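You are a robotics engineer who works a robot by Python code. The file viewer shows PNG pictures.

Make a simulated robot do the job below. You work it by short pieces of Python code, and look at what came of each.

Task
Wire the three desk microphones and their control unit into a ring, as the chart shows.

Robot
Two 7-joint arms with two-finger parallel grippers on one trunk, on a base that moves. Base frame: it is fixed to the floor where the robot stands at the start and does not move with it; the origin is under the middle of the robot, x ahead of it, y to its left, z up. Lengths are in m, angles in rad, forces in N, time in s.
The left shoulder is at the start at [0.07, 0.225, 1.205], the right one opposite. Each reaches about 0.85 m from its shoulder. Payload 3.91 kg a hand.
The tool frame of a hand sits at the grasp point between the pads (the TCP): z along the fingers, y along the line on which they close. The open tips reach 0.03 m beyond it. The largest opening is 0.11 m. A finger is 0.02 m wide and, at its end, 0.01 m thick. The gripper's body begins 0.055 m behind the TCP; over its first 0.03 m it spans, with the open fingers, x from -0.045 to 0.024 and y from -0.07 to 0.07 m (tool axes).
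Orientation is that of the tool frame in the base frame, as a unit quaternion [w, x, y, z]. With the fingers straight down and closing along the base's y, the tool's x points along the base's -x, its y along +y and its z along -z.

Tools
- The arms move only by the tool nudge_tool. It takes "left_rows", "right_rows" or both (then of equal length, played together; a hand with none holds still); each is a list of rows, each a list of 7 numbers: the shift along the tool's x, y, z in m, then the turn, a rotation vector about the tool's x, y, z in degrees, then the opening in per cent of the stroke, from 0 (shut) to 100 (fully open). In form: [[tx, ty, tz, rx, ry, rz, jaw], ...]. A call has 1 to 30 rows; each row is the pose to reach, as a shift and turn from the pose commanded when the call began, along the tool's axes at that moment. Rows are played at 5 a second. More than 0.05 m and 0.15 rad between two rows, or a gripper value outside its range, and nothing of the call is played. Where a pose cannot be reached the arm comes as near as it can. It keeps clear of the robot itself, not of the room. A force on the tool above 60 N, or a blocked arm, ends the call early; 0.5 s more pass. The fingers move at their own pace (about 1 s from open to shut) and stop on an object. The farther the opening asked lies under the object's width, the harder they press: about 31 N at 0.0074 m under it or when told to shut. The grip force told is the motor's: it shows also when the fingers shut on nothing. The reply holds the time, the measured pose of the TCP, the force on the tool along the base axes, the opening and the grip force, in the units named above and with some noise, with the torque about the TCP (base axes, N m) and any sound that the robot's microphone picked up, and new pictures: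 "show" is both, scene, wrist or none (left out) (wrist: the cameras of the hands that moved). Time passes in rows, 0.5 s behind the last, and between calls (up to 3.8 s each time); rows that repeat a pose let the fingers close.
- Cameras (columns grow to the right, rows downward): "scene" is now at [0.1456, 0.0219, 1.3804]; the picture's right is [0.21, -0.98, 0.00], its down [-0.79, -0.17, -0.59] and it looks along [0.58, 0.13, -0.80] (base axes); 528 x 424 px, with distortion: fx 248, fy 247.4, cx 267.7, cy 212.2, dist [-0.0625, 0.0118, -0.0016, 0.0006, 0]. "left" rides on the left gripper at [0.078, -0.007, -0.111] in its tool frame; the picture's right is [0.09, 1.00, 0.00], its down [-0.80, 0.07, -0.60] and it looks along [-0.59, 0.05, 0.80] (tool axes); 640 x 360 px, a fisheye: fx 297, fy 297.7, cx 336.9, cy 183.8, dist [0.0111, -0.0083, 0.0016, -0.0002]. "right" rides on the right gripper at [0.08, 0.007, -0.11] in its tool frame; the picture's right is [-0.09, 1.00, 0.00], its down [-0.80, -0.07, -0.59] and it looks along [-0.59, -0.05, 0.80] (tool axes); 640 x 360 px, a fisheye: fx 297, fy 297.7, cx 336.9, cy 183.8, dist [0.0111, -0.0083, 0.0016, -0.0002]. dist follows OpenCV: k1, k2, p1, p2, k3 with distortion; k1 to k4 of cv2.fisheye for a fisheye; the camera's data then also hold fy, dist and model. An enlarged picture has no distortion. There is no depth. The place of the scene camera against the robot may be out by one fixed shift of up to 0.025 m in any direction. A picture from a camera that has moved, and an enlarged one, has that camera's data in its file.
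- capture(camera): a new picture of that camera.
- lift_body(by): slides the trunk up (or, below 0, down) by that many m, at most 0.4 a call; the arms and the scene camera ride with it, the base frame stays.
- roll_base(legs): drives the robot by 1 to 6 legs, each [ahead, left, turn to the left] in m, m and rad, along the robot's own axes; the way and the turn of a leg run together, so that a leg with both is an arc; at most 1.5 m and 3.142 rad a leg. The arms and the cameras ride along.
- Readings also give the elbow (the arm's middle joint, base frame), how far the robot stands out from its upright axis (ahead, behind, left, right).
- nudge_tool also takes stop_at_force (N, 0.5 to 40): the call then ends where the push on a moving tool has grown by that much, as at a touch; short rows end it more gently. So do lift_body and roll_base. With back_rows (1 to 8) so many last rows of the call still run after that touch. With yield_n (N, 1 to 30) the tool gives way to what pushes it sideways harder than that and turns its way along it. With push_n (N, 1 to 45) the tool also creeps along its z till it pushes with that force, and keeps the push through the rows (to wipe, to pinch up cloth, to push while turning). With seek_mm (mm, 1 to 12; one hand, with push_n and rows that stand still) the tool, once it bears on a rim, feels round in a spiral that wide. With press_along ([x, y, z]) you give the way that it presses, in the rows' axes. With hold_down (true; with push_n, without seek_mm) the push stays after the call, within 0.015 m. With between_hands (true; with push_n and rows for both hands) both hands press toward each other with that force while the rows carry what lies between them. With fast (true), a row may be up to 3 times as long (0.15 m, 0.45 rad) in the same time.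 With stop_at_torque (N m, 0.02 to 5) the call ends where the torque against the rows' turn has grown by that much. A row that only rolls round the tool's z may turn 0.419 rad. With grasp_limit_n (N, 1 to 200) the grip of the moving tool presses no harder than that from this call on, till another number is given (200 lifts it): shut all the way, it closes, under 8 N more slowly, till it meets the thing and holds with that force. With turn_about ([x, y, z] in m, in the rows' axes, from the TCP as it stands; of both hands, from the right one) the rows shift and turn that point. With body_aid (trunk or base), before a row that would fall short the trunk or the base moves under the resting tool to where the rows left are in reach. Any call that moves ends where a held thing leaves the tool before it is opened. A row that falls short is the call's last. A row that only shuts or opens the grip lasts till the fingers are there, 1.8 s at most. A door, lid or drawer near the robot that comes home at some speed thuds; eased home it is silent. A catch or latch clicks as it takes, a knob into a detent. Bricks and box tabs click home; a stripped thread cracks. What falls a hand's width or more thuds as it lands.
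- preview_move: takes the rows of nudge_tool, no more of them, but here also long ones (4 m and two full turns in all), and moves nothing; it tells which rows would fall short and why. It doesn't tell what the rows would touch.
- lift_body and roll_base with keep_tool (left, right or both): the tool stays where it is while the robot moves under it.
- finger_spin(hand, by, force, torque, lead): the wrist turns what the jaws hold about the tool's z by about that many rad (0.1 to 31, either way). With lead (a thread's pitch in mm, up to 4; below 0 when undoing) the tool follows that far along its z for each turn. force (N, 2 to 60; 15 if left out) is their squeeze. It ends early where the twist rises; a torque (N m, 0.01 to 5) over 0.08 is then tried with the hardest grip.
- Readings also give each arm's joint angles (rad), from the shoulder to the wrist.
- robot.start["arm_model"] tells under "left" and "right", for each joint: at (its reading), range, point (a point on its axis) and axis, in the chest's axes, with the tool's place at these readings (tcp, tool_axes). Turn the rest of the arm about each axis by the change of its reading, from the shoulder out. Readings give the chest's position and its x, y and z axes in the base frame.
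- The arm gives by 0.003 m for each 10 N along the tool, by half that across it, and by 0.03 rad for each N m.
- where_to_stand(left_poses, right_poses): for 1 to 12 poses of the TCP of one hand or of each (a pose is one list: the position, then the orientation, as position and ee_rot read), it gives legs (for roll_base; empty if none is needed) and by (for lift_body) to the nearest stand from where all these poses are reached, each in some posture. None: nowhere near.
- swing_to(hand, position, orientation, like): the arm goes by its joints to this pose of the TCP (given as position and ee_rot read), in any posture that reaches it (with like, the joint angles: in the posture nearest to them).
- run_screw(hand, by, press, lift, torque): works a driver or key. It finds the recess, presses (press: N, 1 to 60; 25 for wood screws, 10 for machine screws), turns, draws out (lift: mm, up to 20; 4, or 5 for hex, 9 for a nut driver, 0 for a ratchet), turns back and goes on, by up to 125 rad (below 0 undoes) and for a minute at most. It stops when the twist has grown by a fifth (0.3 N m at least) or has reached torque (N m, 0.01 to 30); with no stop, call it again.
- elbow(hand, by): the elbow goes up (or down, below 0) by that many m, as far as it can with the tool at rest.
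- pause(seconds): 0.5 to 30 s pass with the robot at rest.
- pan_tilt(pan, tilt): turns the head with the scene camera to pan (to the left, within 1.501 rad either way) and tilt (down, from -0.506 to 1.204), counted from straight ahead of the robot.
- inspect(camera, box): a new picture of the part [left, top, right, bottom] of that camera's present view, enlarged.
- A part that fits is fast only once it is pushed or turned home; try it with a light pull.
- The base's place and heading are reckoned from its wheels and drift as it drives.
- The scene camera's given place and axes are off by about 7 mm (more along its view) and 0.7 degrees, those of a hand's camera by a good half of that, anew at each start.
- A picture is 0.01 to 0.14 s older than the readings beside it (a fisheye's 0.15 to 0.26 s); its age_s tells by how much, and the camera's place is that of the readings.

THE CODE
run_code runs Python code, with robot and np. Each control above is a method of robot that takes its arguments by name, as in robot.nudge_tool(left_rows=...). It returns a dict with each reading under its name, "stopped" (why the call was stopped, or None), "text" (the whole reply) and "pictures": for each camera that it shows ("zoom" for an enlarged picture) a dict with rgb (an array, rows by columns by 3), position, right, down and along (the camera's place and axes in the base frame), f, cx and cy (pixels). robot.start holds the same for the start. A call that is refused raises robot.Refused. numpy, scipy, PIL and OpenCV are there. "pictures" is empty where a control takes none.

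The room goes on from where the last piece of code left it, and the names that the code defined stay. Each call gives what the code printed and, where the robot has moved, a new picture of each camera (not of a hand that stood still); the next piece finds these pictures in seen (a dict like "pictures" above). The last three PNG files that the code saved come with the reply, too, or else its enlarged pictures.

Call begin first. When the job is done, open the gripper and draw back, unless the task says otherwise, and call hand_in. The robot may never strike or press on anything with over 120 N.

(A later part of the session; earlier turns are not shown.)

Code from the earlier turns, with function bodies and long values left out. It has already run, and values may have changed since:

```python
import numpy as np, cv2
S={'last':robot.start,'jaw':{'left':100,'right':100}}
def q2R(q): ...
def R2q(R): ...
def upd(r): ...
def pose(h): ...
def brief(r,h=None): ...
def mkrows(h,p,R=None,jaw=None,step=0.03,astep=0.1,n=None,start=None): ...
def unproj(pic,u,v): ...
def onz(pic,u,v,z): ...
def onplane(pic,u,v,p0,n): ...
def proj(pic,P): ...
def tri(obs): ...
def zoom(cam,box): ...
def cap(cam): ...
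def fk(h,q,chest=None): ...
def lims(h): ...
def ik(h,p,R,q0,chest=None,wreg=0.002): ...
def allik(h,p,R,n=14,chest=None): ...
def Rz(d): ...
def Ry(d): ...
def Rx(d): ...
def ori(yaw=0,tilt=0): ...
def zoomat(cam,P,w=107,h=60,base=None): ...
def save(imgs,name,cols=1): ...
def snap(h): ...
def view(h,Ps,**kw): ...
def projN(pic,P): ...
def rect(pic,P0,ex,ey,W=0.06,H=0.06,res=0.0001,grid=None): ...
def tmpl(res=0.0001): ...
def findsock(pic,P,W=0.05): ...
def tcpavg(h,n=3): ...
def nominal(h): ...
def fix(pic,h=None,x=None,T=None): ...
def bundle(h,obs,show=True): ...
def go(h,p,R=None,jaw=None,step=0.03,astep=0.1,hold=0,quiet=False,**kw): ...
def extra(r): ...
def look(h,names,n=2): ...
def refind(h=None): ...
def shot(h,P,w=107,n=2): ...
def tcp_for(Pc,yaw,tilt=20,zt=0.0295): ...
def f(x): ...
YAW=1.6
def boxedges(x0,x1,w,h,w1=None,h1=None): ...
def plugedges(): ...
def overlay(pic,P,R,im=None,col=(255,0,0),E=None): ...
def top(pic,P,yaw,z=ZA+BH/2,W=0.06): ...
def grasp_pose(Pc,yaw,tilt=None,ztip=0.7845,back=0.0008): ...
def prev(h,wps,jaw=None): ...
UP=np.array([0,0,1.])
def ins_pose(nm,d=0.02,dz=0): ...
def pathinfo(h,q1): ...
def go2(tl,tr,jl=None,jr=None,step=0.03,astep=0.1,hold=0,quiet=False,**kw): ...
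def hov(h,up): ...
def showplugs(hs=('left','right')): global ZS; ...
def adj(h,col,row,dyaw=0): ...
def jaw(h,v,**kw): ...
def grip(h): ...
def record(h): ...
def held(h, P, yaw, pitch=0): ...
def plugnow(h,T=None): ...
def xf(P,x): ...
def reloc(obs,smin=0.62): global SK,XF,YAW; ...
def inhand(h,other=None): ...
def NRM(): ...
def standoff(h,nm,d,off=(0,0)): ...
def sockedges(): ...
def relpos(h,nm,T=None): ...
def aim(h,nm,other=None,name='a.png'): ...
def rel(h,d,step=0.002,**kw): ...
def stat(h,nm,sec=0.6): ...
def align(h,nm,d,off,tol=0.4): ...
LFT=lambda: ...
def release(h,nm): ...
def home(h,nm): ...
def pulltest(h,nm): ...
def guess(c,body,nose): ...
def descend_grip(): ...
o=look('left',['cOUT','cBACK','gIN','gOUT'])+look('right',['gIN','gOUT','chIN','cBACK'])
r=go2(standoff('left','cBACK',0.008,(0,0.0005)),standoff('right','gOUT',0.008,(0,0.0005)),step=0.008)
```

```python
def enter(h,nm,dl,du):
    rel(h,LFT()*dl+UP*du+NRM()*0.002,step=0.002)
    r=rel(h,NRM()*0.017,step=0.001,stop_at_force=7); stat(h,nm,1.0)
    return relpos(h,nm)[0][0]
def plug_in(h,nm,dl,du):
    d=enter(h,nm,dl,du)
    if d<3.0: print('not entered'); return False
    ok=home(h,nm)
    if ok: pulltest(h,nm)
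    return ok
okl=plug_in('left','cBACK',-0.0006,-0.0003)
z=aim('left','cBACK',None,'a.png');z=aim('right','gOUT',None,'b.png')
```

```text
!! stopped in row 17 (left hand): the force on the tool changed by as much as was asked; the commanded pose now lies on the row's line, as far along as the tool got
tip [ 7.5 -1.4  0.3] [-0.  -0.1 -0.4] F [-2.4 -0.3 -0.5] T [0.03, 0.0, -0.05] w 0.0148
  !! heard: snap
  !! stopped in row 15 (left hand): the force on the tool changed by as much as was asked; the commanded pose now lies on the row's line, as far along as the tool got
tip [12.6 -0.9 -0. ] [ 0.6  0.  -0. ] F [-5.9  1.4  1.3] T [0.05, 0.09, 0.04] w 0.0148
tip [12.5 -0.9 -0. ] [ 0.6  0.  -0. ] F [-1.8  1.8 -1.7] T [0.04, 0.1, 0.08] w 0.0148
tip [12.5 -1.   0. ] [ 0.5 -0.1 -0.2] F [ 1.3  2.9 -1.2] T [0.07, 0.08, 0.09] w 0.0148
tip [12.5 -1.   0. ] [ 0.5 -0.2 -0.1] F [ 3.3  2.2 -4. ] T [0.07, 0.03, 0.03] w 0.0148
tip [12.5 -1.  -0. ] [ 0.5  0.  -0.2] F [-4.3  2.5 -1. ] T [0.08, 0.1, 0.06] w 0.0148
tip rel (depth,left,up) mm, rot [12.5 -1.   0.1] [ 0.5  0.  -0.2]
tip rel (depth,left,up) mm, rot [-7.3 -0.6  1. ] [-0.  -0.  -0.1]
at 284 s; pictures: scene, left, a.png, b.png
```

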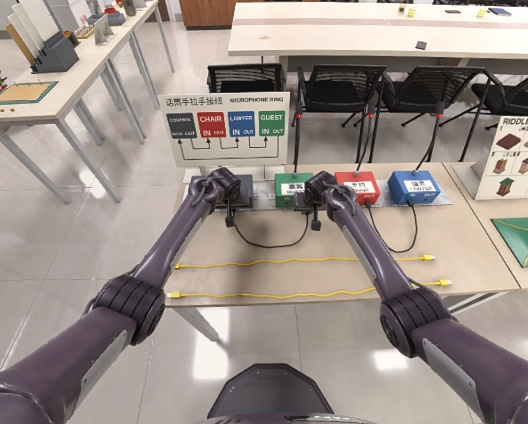

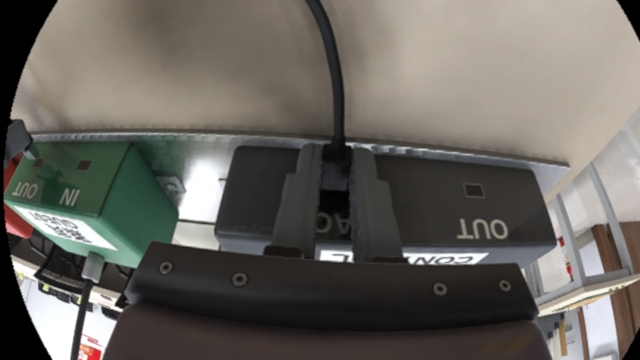

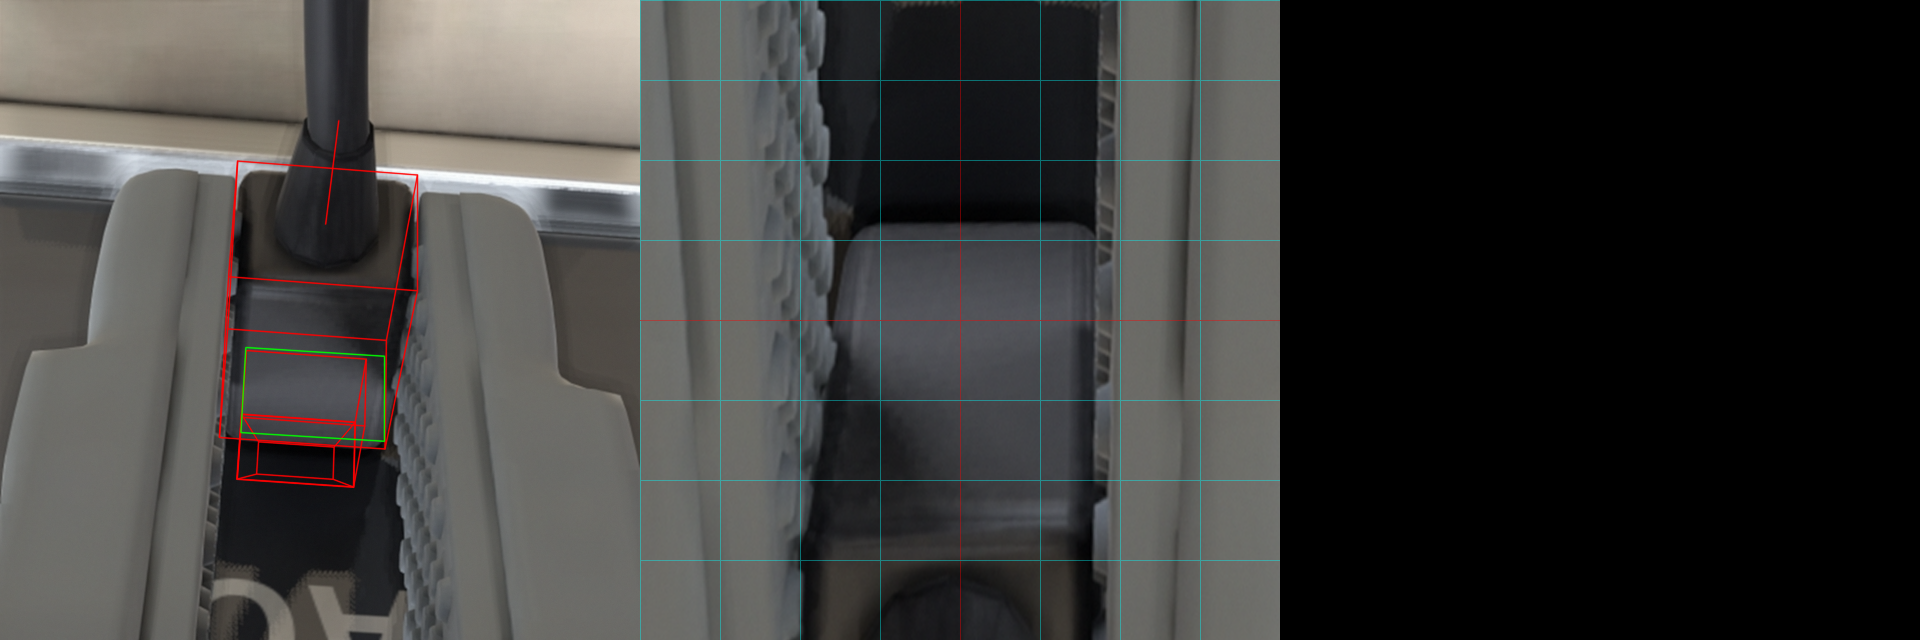

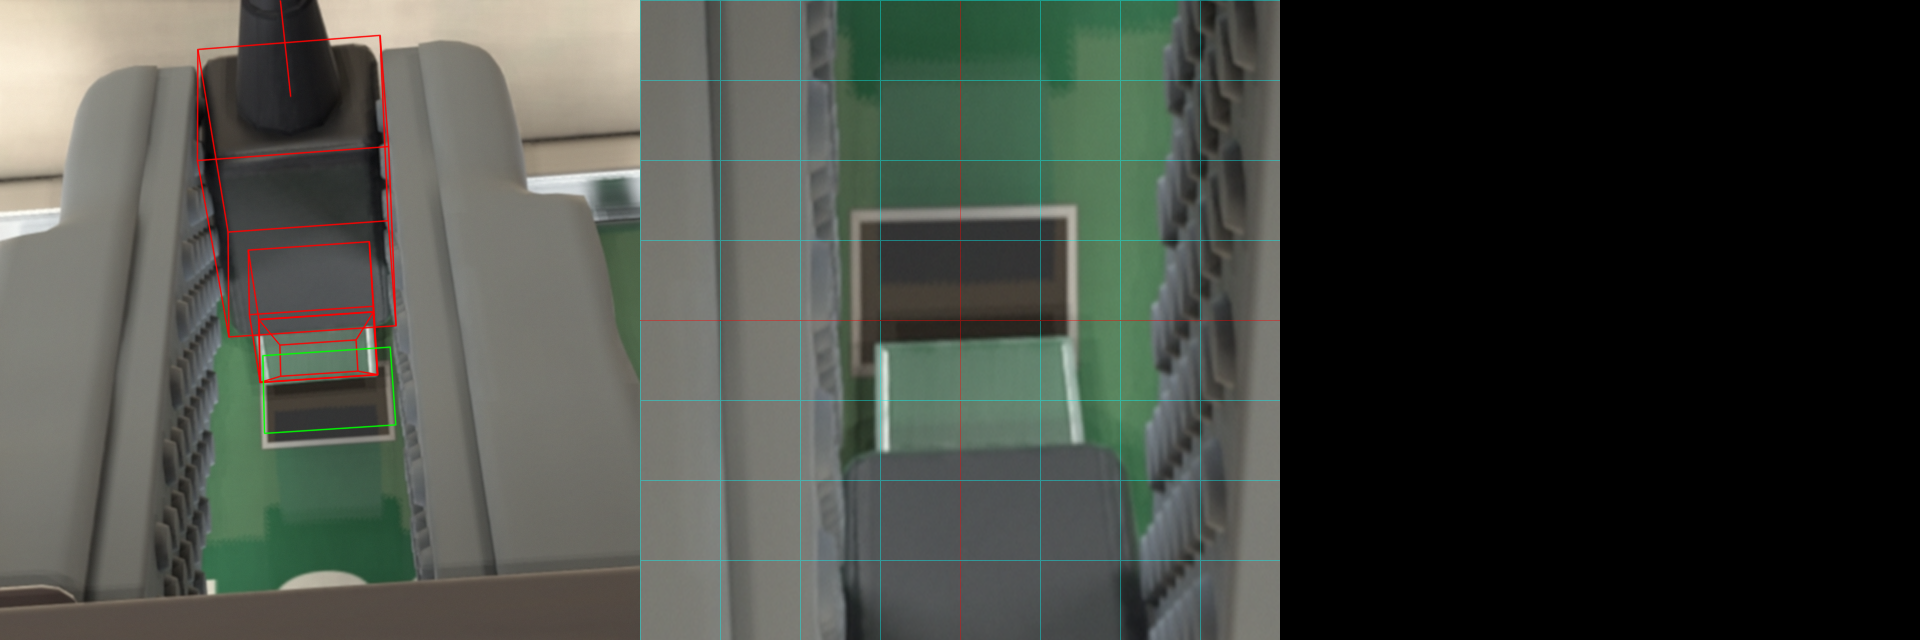

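```python
release('left','cBACK')
okr=plug_in('right','gOUT',0.0005,0.001)
z=aim('right','gOUT','left','b.png')
```

```text
!! stopped in row 17 (right hand): the force on the tool changed by as much as was asked; the commanded pose now lies on the row's line, as far along as the tool got
tip [ 6.6 -0.3  1.7] [-0.  -0.1 -0.1] F [-1.8  0.1  2.1] T [0.0, -0.03, 0.0] w 0.0149
  !! heard: snap
tip [11.3 -0.8  1. ] [-0.3  1.  -0.1] F [-20.1  -0.9   6.4] T [0.0, 0.29, -0.07] w 0.0149
tip [11.3 -0.8  1.1] [-0.1  1.  -0.2] F [-16.7   0.4   2.6] T [-0.02, 0.33, -0.12] w 0.0149
tip [11.3 -0.7  1.1] [-0.1  0.8 -0.2] F [-9.8  0.1  0.3] T [0.01, 0.28, -0.12] w 0.0149
tip [11.2 -0.6  1.1] [-0.   0.6 -0. ] F [-4.6 -0.2  0. ] T [0.03, 0.16, -0.07] w 0.0149
tip [11.2 -0.6  1.1] [-0.   0.5 -0. ] F [-2.4  0.1 -3.2] T [-0.01, 0.15, -0.05] w 0.0149
tip [11.3 -0.7  1.3] [-0.   0.3 -0.1] F [-1.9  0.2 -5.6] T [-0.02, 0.2, -0.05] w 0.0149
tip [11.3 -0.7  1.2] [-0.   0.2 -0.1] F [ 1.6  0.3 -6.1] T [0.0, 0.18, -0.04] w 0.0149
tip [12.8 -1.8  1.7] [-0.1 -0.  -0.2] F [ 3.   0.2 -3.2] T [-0.04, 0.08, -0.06] w 0.0149
tip [12.8 -1.9  1.6] [-0.1  0.1 -0.3] F [-1.4 -1.   0.1] T [-0.01, 0.09, -0.04] w 0.0149
tip rel (depth,left,up) mm, rot [12.8 -1.9  1.6] [-0.1  0.1 -0.3]
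at 311 s; pictures: scene, right, left, b.png
```

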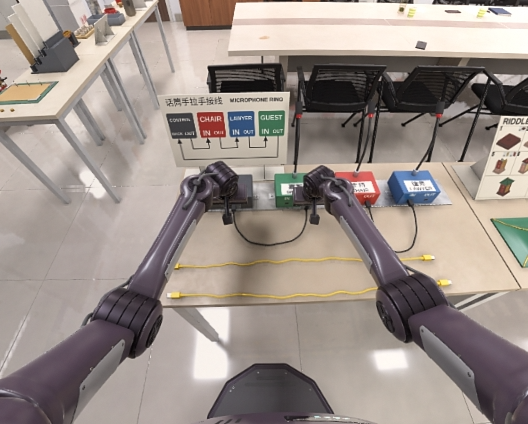

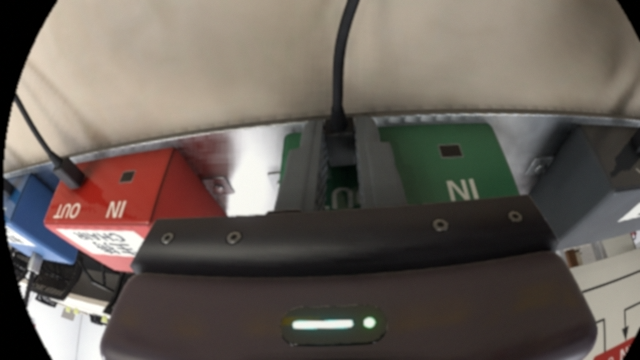

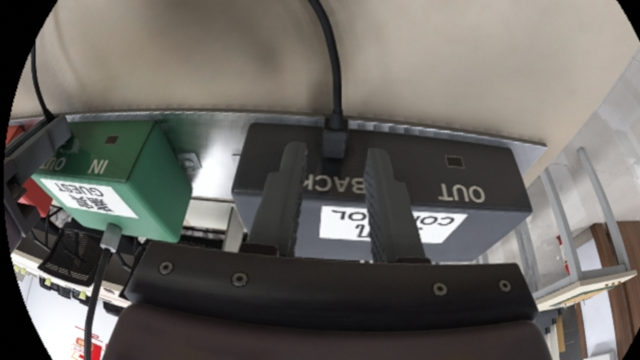

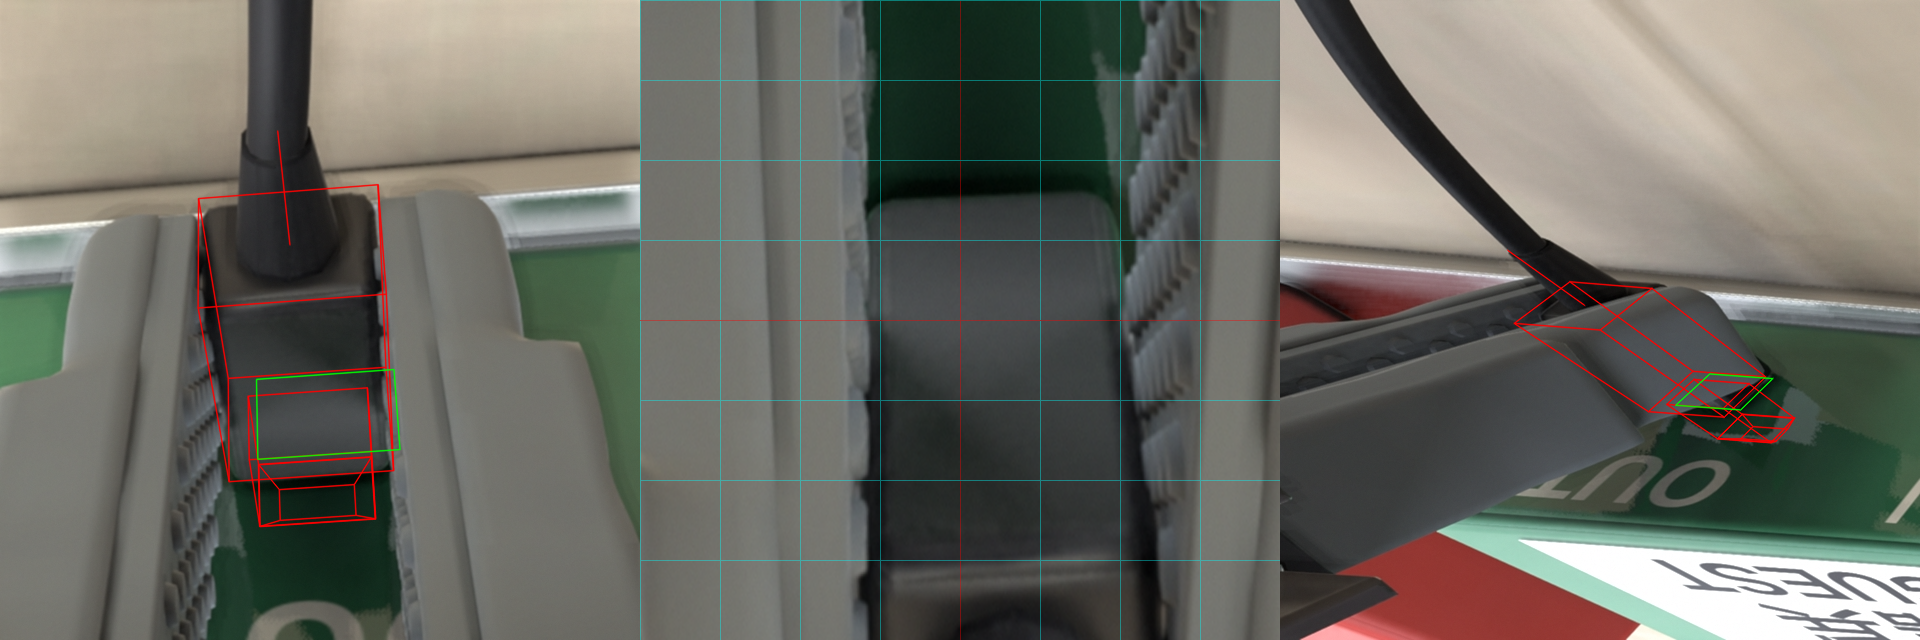

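```python
release('right','gOUT')
by=S['last']['robot x, y, heading'][1]
r=go2((np.array([0.58,by+0.2,0.89]),ori(20,20)),(np.array([0.58,by-0.2,0.89]),ori(-20,20)),jl=32,jr=32)
r=upd(robot.roll_base(legs=[[-0.04,-0.105,0]]));extra(r);print(r['robot x, y, heading'],r['chest position'])
r=go2((np.array([0.465,0.55,0.89]),ori(90,20)),(np.array([0.49,-0.18,0.89]),ori(-90,20)))
print(r['left_joint angles'],r['right_joint angles'])
```

```text
left p [0.5799 0.4911 0.8902] q [ 0.171 -0.17   0.97   0.028] F [0.1, 0.3, 0.6] T [0.0, 0.02, 0.05] w 0.0347 gf 0.0
right p [0.5781 0.0916 0.8915] q [ 0.173  0.17   0.97  -0.027] F [-0.3, -0.3, 0.2] T [0.02, 0.04, 0.01] w 0.035 gf 0.0
stopped None clock 315.4 sound []
[-0.0409, 0.1876, 0.0] [-0.0371, 0.1846, 1.3039]
left p [0.4652 0.5504 0.8921] q [-0.121  0.698 -0.696 -0.121] F [-0.3, -0.1, 0.9] T [-0.01, 0.01, -0.01] w 0.0347 gf 0.2
right p [ 0.4893 -0.1791  0.8882] q [ 0.124  0.696  0.696 -0.123] F [-0.3, -0.4, 0.7] T [-0.01, -0.01, 0.02] w 0.035 gf 0.0
stopped None clock 320.8 sound []
[0.197, 0.351, -0.117, 1.573, 0.112, -1.756, 1.511] [0.3, 0.356, -0.213, 1.45, 0.316, -1.73, 1.361]
at 321 s; pictures: scene, right, left
```

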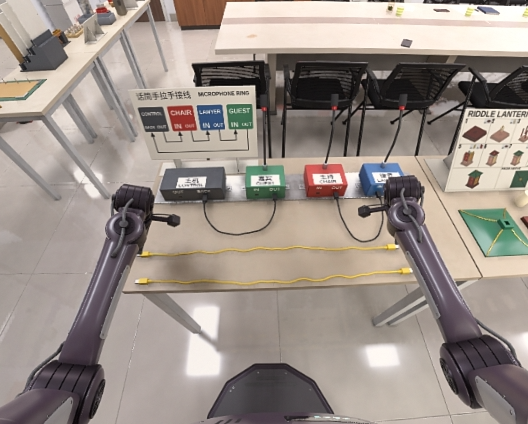

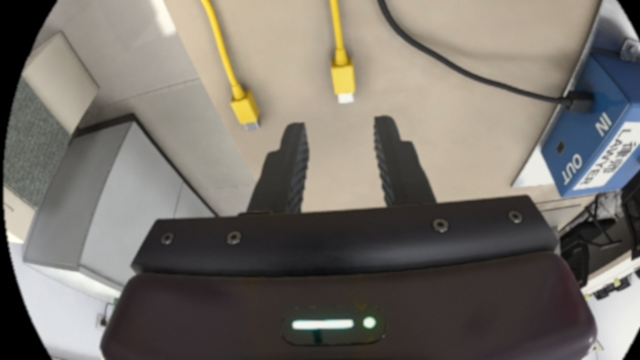

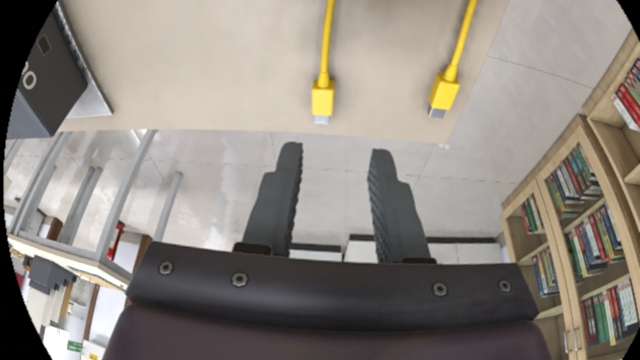

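```python
cl=fix(snap('left'),'left');cr=fix(snap('right'),'right')
PL={'left':guess(cl,(323,97),(322,119)),'right':guess(cr,(343,74),(346,98))};print(PL)
NEXT={'left':guess(cl,(445,91),(437,113)),'right':guess(cr,(244,107),(251,125))};print(NEXT)
PL={'left':(PL['left'][0],91.),'right':(PL['right'][0],-89.)}
r=go2(hov('left',0.018),hov('right',0.018),jl=28,jr=28,step=0.012)
showplugs()
```

```text
{'left': (array([0.477 , 0.5789, 0.787 ]), 91.3549817709559), 'right': (array([ 0.4933, -0.2011,  0.787 ]), -88.0356874407939)}
{'left': (array([0.3871, 0.5592, 0.787 ]), 89.09905093185544), 'right': (array([ 0.4103, -0.223 ,  0.787 ]), -87.36685419076728)}
left p [0.4756 0.5681 0.8289] q [-0.123  0.7   -0.692 -0.125] F [-0.6, 0.3, -0.6] T [0.0, 0.01, 0.01] w 0.0307 gf 0.1
right p [ 0.4949 -0.1907  0.8316] q [ 0.124  0.69   0.703 -0.124] F [0.4, 0.6, 0.1] T [-0.01, 0.01, -0.03] w 0.0305 gf 0.0
stopped None clock 323.6 sound []
at 326 s; pictures: scene, right, left, a.png
```

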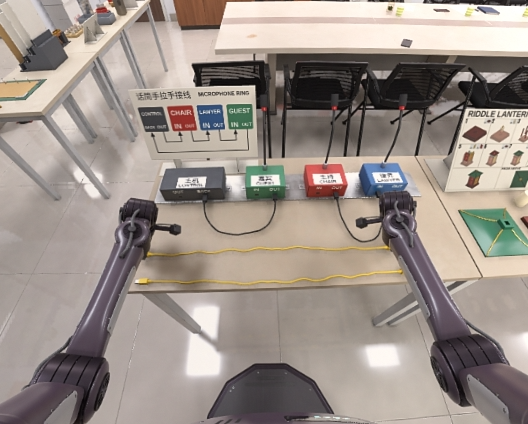

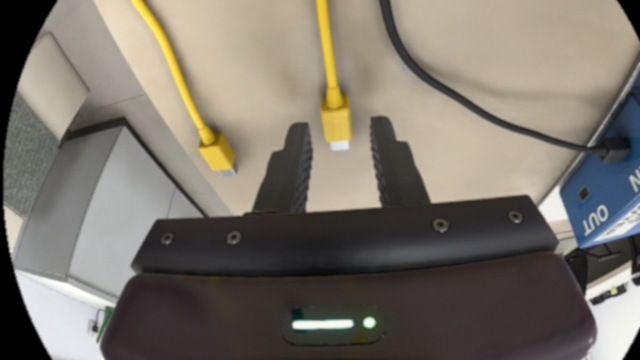

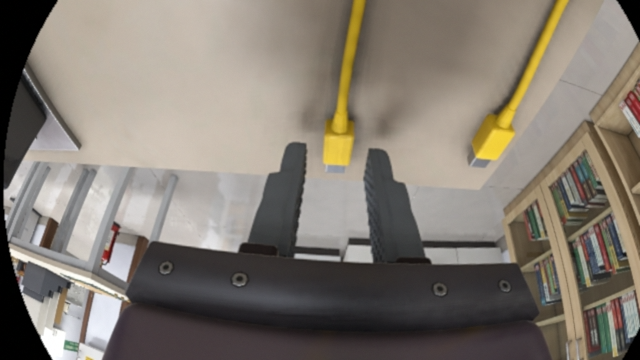

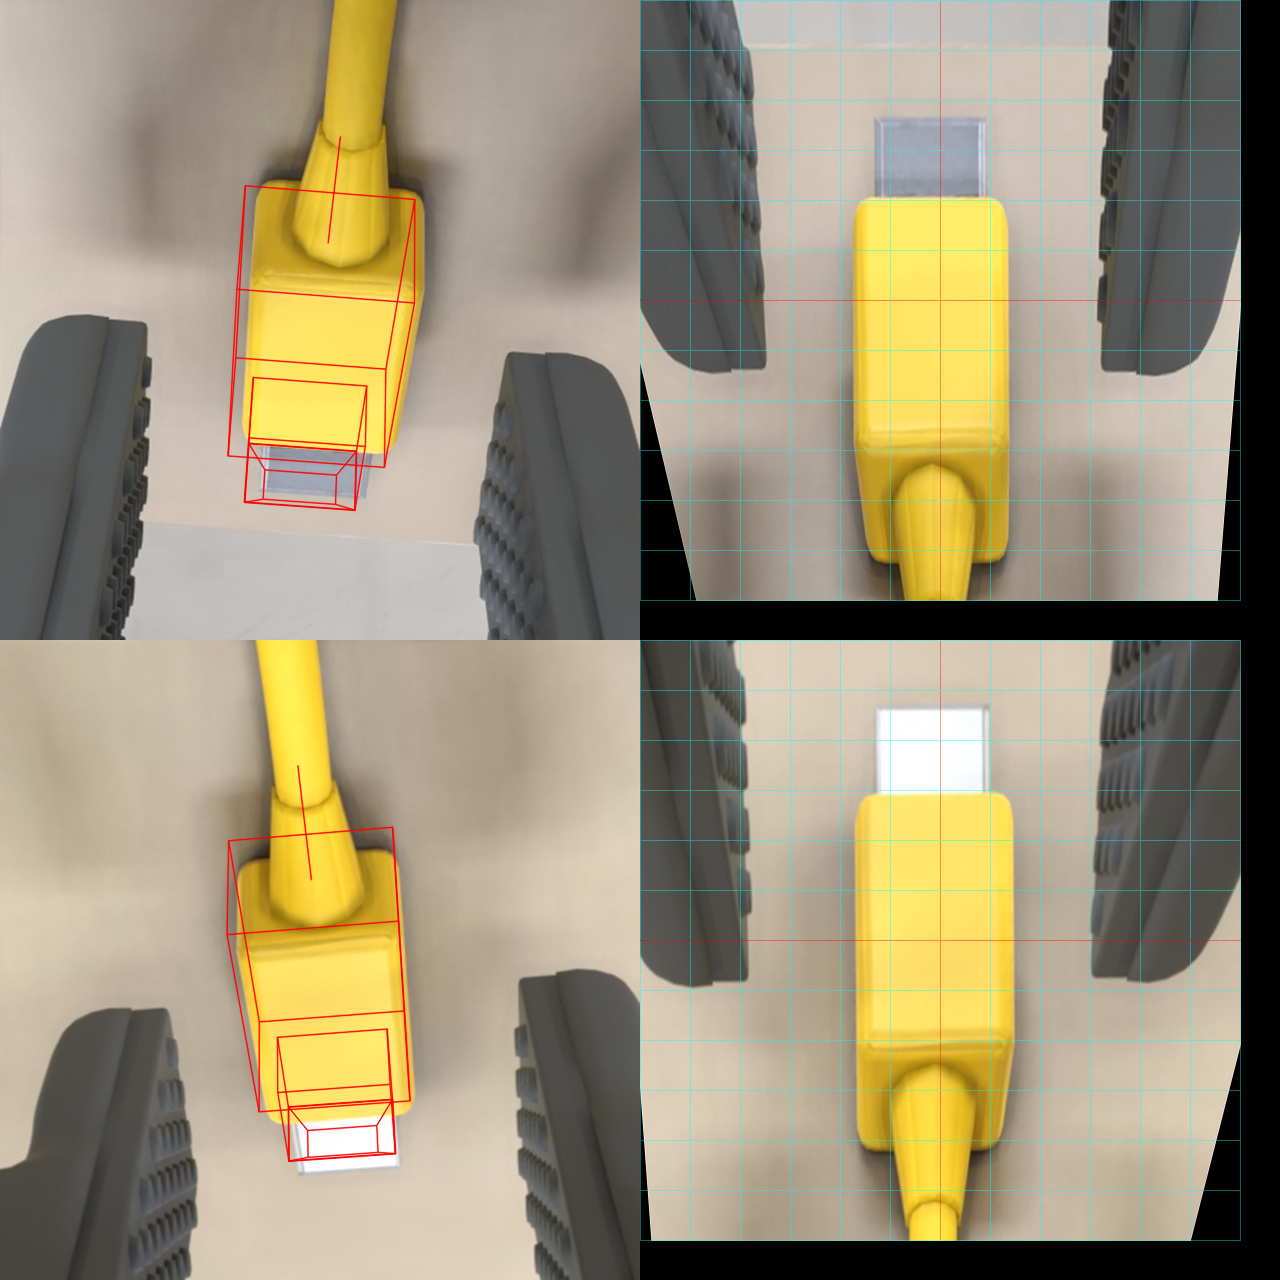

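```python
adj('left',291,322);adj('right',295,285)
descend_grip()
showplugs()
```

```text
left (array([0.4761, 0.5767, 0.787 ]), 91.0)
right (array([ 0.4939, -0.2026,  0.787 ]), -89.0)
left p [0.4773 0.5666 0.8126] q [-0.123  0.703 -0.688 -0.128] F [0.5, -0.6, 0.1] T [-0.01, 0.02, 0.01] w 0.0307 gf 0.2
stopped None clock 327.2 sound []
tip [0.477  0.5771 0.7845]
right p [ 0.4954 -0.192   0.8138] q [ 0.122  0.691  0.703 -0.117] F [-0.2, 0.5, 0.5] T [0.02, -0.01, 0.0] w 0.0305 gf 0.0
stopped None clock 328.9 sound []
tip [ 0.4957 -0.202   0.7855]
left p [0.478  0.5658 0.813 ] q [-0.123  0.704 -0.688 -0.127] F [-0.3, -0.1, -0.1] T [-0.01, -0.01, -0.02] w 0.0148 gf 30.3
right p [ 0.4952 -0.1916  0.814 ] q [ 0.124  0.69   0.703 -0.119] F [0.0, 0.8, -0.4] T [0.02, -0.01, -0.01] w 0.0151 gf 31.2
stopped None clock 331.9 sound []
at 334 s; pictures: scene, right, left, a.png
```

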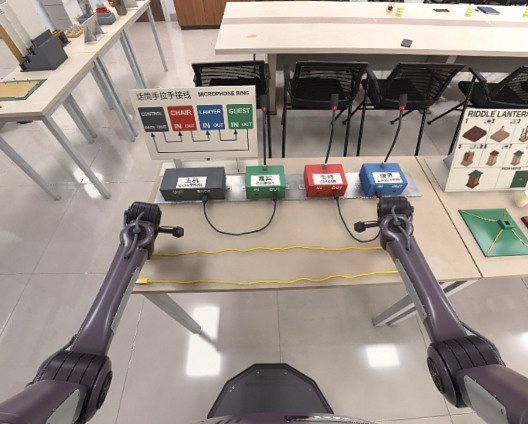

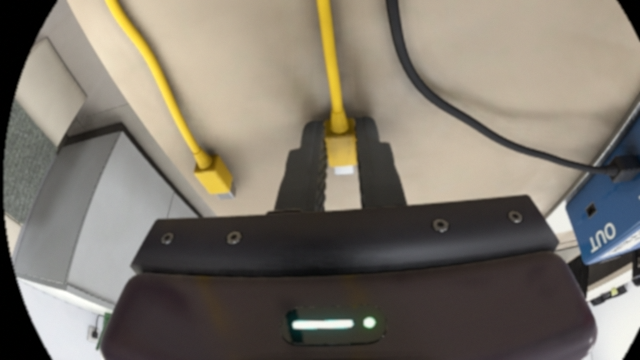

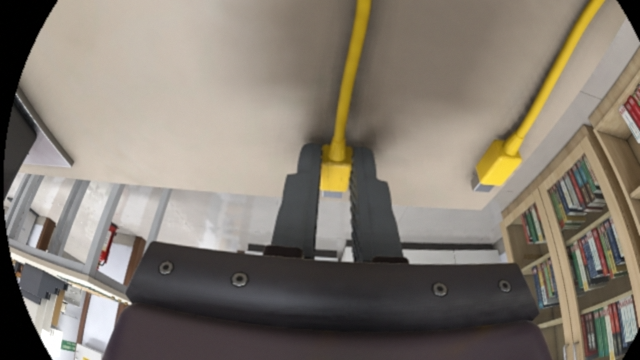

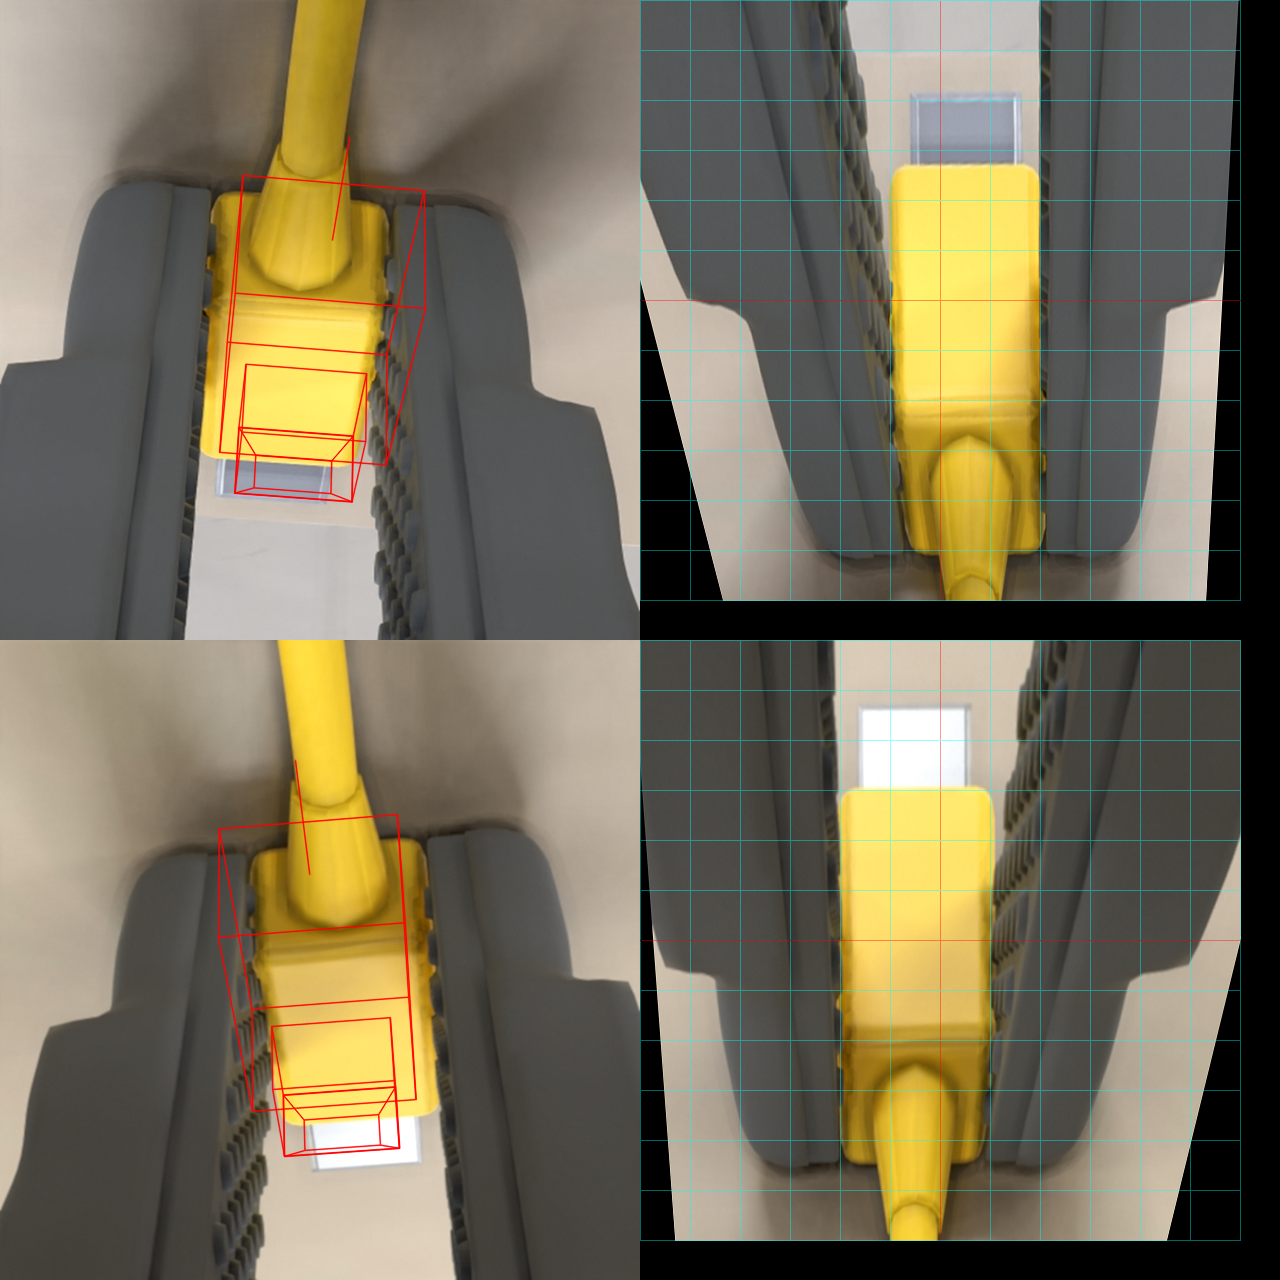

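```python
adj('left',326,290,0.6);adj('right',276,275)
record('left');record('right')
r=go2(held('left',[0.495,0.56,0.855],88),held('right',[0.51,-0.188,0.855],-86),step=0.015)
r=go2(held('left',[0.565,0.53,0.87],45),held('right',[0.58,-0.145,0.87],-45),step=0.015,astep=0.07)
r=upd(robot.roll_base(legs=[[0.04,0.065,0]]));extra(r);brief(r);print(r['robot x, y, heading'])
```

```text
left (array([0.4787, 0.5777, 0.787 ]), 91.6)
right (array([ 0.4963, -0.2051,  0.787 ]), -89.0)
left in tool [-0.0022 -0.0011  0.0286] [-0.0103  0.2837  0.281 ]
right in tool [-0.0035  0.0007  0.0299] [-0.2179 -0.2075 -0.1078]
left p [0.4929 0.547  0.8817] q [ 0.126 -0.683  0.709  0.124] F [0.7, 0.2, -0.8] T [0.03, 0.01, -0.01] w 0.0148 gf 30.8
right p [ 0.5057 -0.1731  0.8797] q [ 0.126  0.672  0.721 -0.116] F [-0.1, 0.8, 1.2] T [0.03, 0.02, 0.01] w 0.0151 gf 31.2
stopped None clock 335.5 sound []
left p [0.557  0.5227 0.8969] q [ 0.162 -0.374  0.911  0.066] F [-0.6, 0.2, 0.6] T [0.01, -0.03, -0.04] w 0.0148 gf 30.9
right p [ 0.5716 -0.1358  0.8982] q [ 0.161  0.379  0.909 -0.063] F [-0.2, 0.1, 1.1] T [-0.01, 0.01, -0.02] w 0.0151 gf 31.0
stopped None clock 338.3 sound []
left p [0.5978 0.5885 0.8971] q [ 0.164 -0.374  0.911  0.065] F [-0.1, 0.9, 0.1] T [0.03, 0.02, -0.01] w 0.0148 gf 30.6
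right p [ 0.6116 -0.071   0.8969] q [ 0.16   0.379  0.909 -0.064] F [0.0, -0.4, -0.8] T [0.0, -0.01, 0.0] w 0.0151 gf 31.2
stopped None clock 339.9 sound []
[0.0002, 0.2524, 0.0]
at 340 s; pictures: scene, right, left
```

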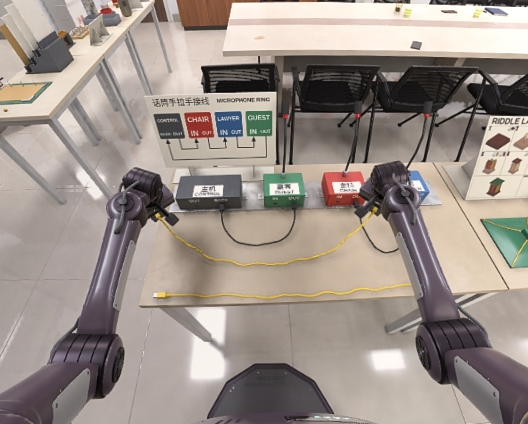

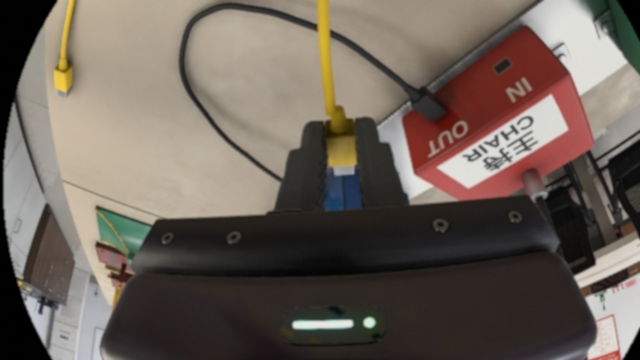

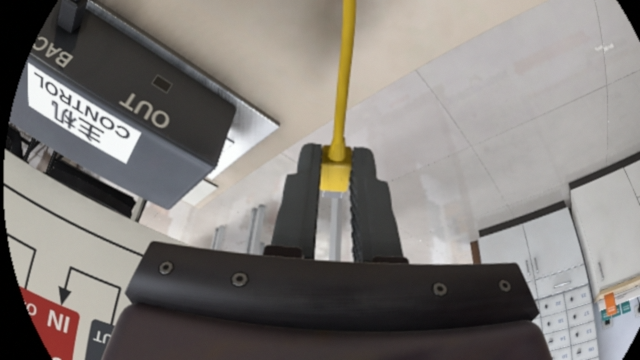

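```python
r=go2(standoff('left','cOUT',0.03,(0,0.045)),standoff('right','chIN',0.03,(0,0.045)),step=0.012,astep=0.07)
r=go2(standoff('left','cOUT',0.028,(0,0.003)),standoff('right','chIN',0.028,(0,0.003)),step=0.01)
o=look('left',['cOUT','gIN'])+look('right',['gIN','chIN','lOUT'])
reloc(o)
save([k['im'] for k in o],'b.png',8)
save(inhand('left')+inhand('right'),'a.png',2)
```

```text
left p [0.6193 0.4994 0.881 ] q [ 0.176 -0.01   0.984  0.003] F [-0.1, -0.2, -0.2] T [0.0, 0.02, 0.0] w 0.0148 gf 30.4
right p [0.6346 0.007  0.8835] q [ 0.172 -0.015  0.985  0.007] F [0.5, 0.2, -0.3] T [0.01, -0.01, -0.03] w 0.0151 gf 31.0
stopped None clock 343.0 sound []
left p [0.6222 0.5026 0.8407] q [ 0.175 -0.015  0.984  0.005] F [0.5, -0.5, 0.1] T [0.0, 0.01, 0.01] w 0.0148 gf 30.9
right p [0.6343 0.006  0.8401] q [ 0.171 -0.015  0.985  0.003] F [0.9, -0.2, -0.2] T [0.0, 0.0, 0.0] w 0.0151 gf 31.2
stopped None clock 344.6 sound []
81 cOUT 0.8 [0.6878 0.5012 0.8118]
82 gIN 0.86 [0.696  0.2289 0.811 ]
83 chIN 0.86 [0.7032 0.0096 0.8109]
84 lOUT 0.88 [ 0.712  -0.2776  0.8109]
XF [ 0.0039 -0.0012 -0.0003 -0.0015] YAW 1.5323335025317402 res [-0.1  0.2  0.1  0.2 -0.2 -0.6  0.1  0.1 -0.1 -0.2]
at 349 s; pictures: scene, right, left, b.png, a.png
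```

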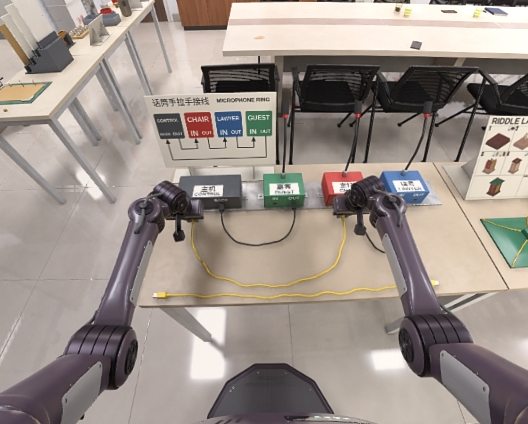

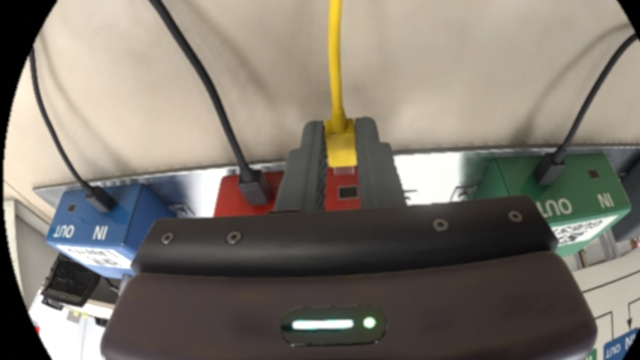

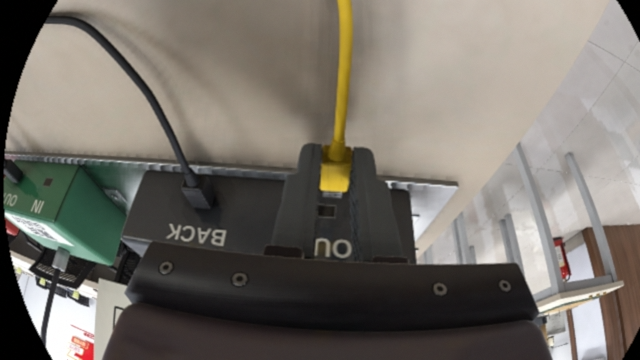

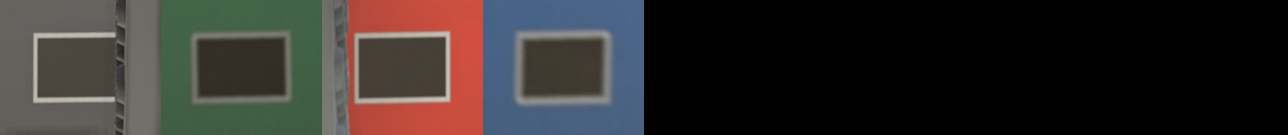

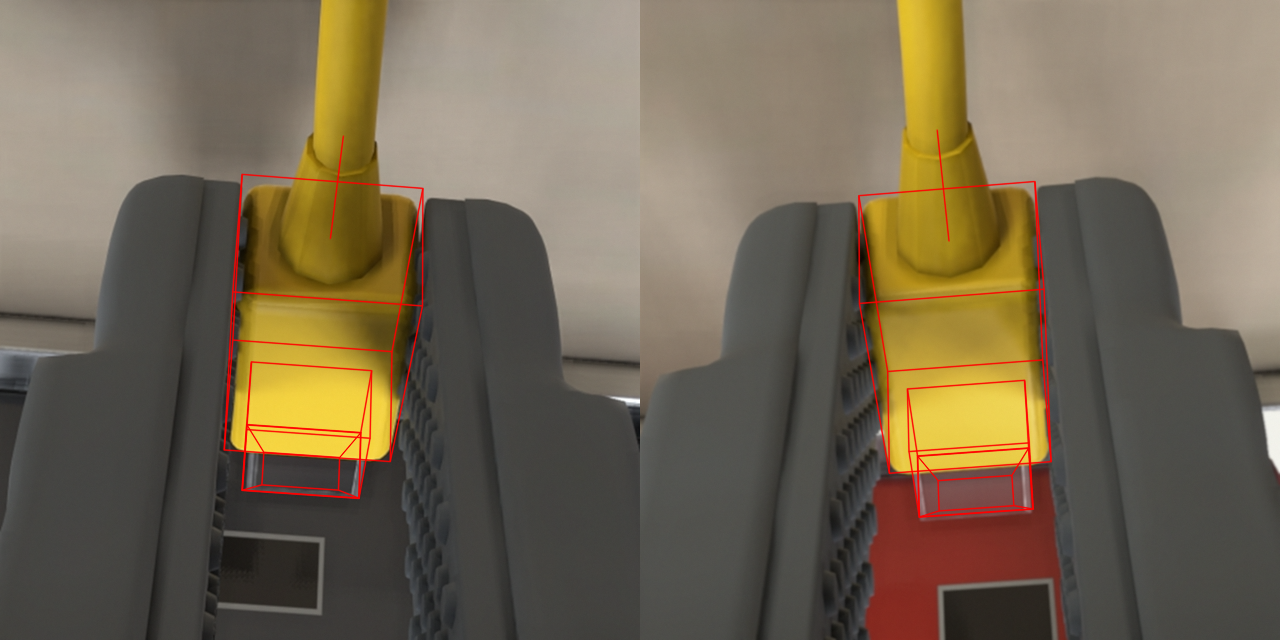

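```python
r=go2(standoff('left','cOUT',0.008,(0,0.0005)),standoff('right','chIN',0.008,(0,0.0005)),step=0.008)
z=aim('left','cOUT',None,'a.png');z=aim('right','chIN',None,'b.png')
```

```text
left p [0.6435 0.5011 0.8385] q [ 0.179 -0.013  0.984 -0.001] F [0.4, -0.6, -0.2] T [-0.02, -0.03, 0.03] w 0.0148 gf 30.8
right p [0.6561 0.0089 0.8383] q [ 0.174 -0.015  0.985  0.003] F [0.4, 0.5, 0.0] T [0.05, -0.02, 0.05] w 0.0151 gf 31.2
stopped None clock 349.6 sound []
tip rel (depth,left,up) mm, rot [-7.9 -0.   1.3] [-0.4 -0.3  0.2]
tip rel (depth,left,up) mm, rot [-7.3  1.4  0.8] [-0.2 -0.2  0.1]
at 352 s; pictures: scene, right, left, a.png, b.png
```

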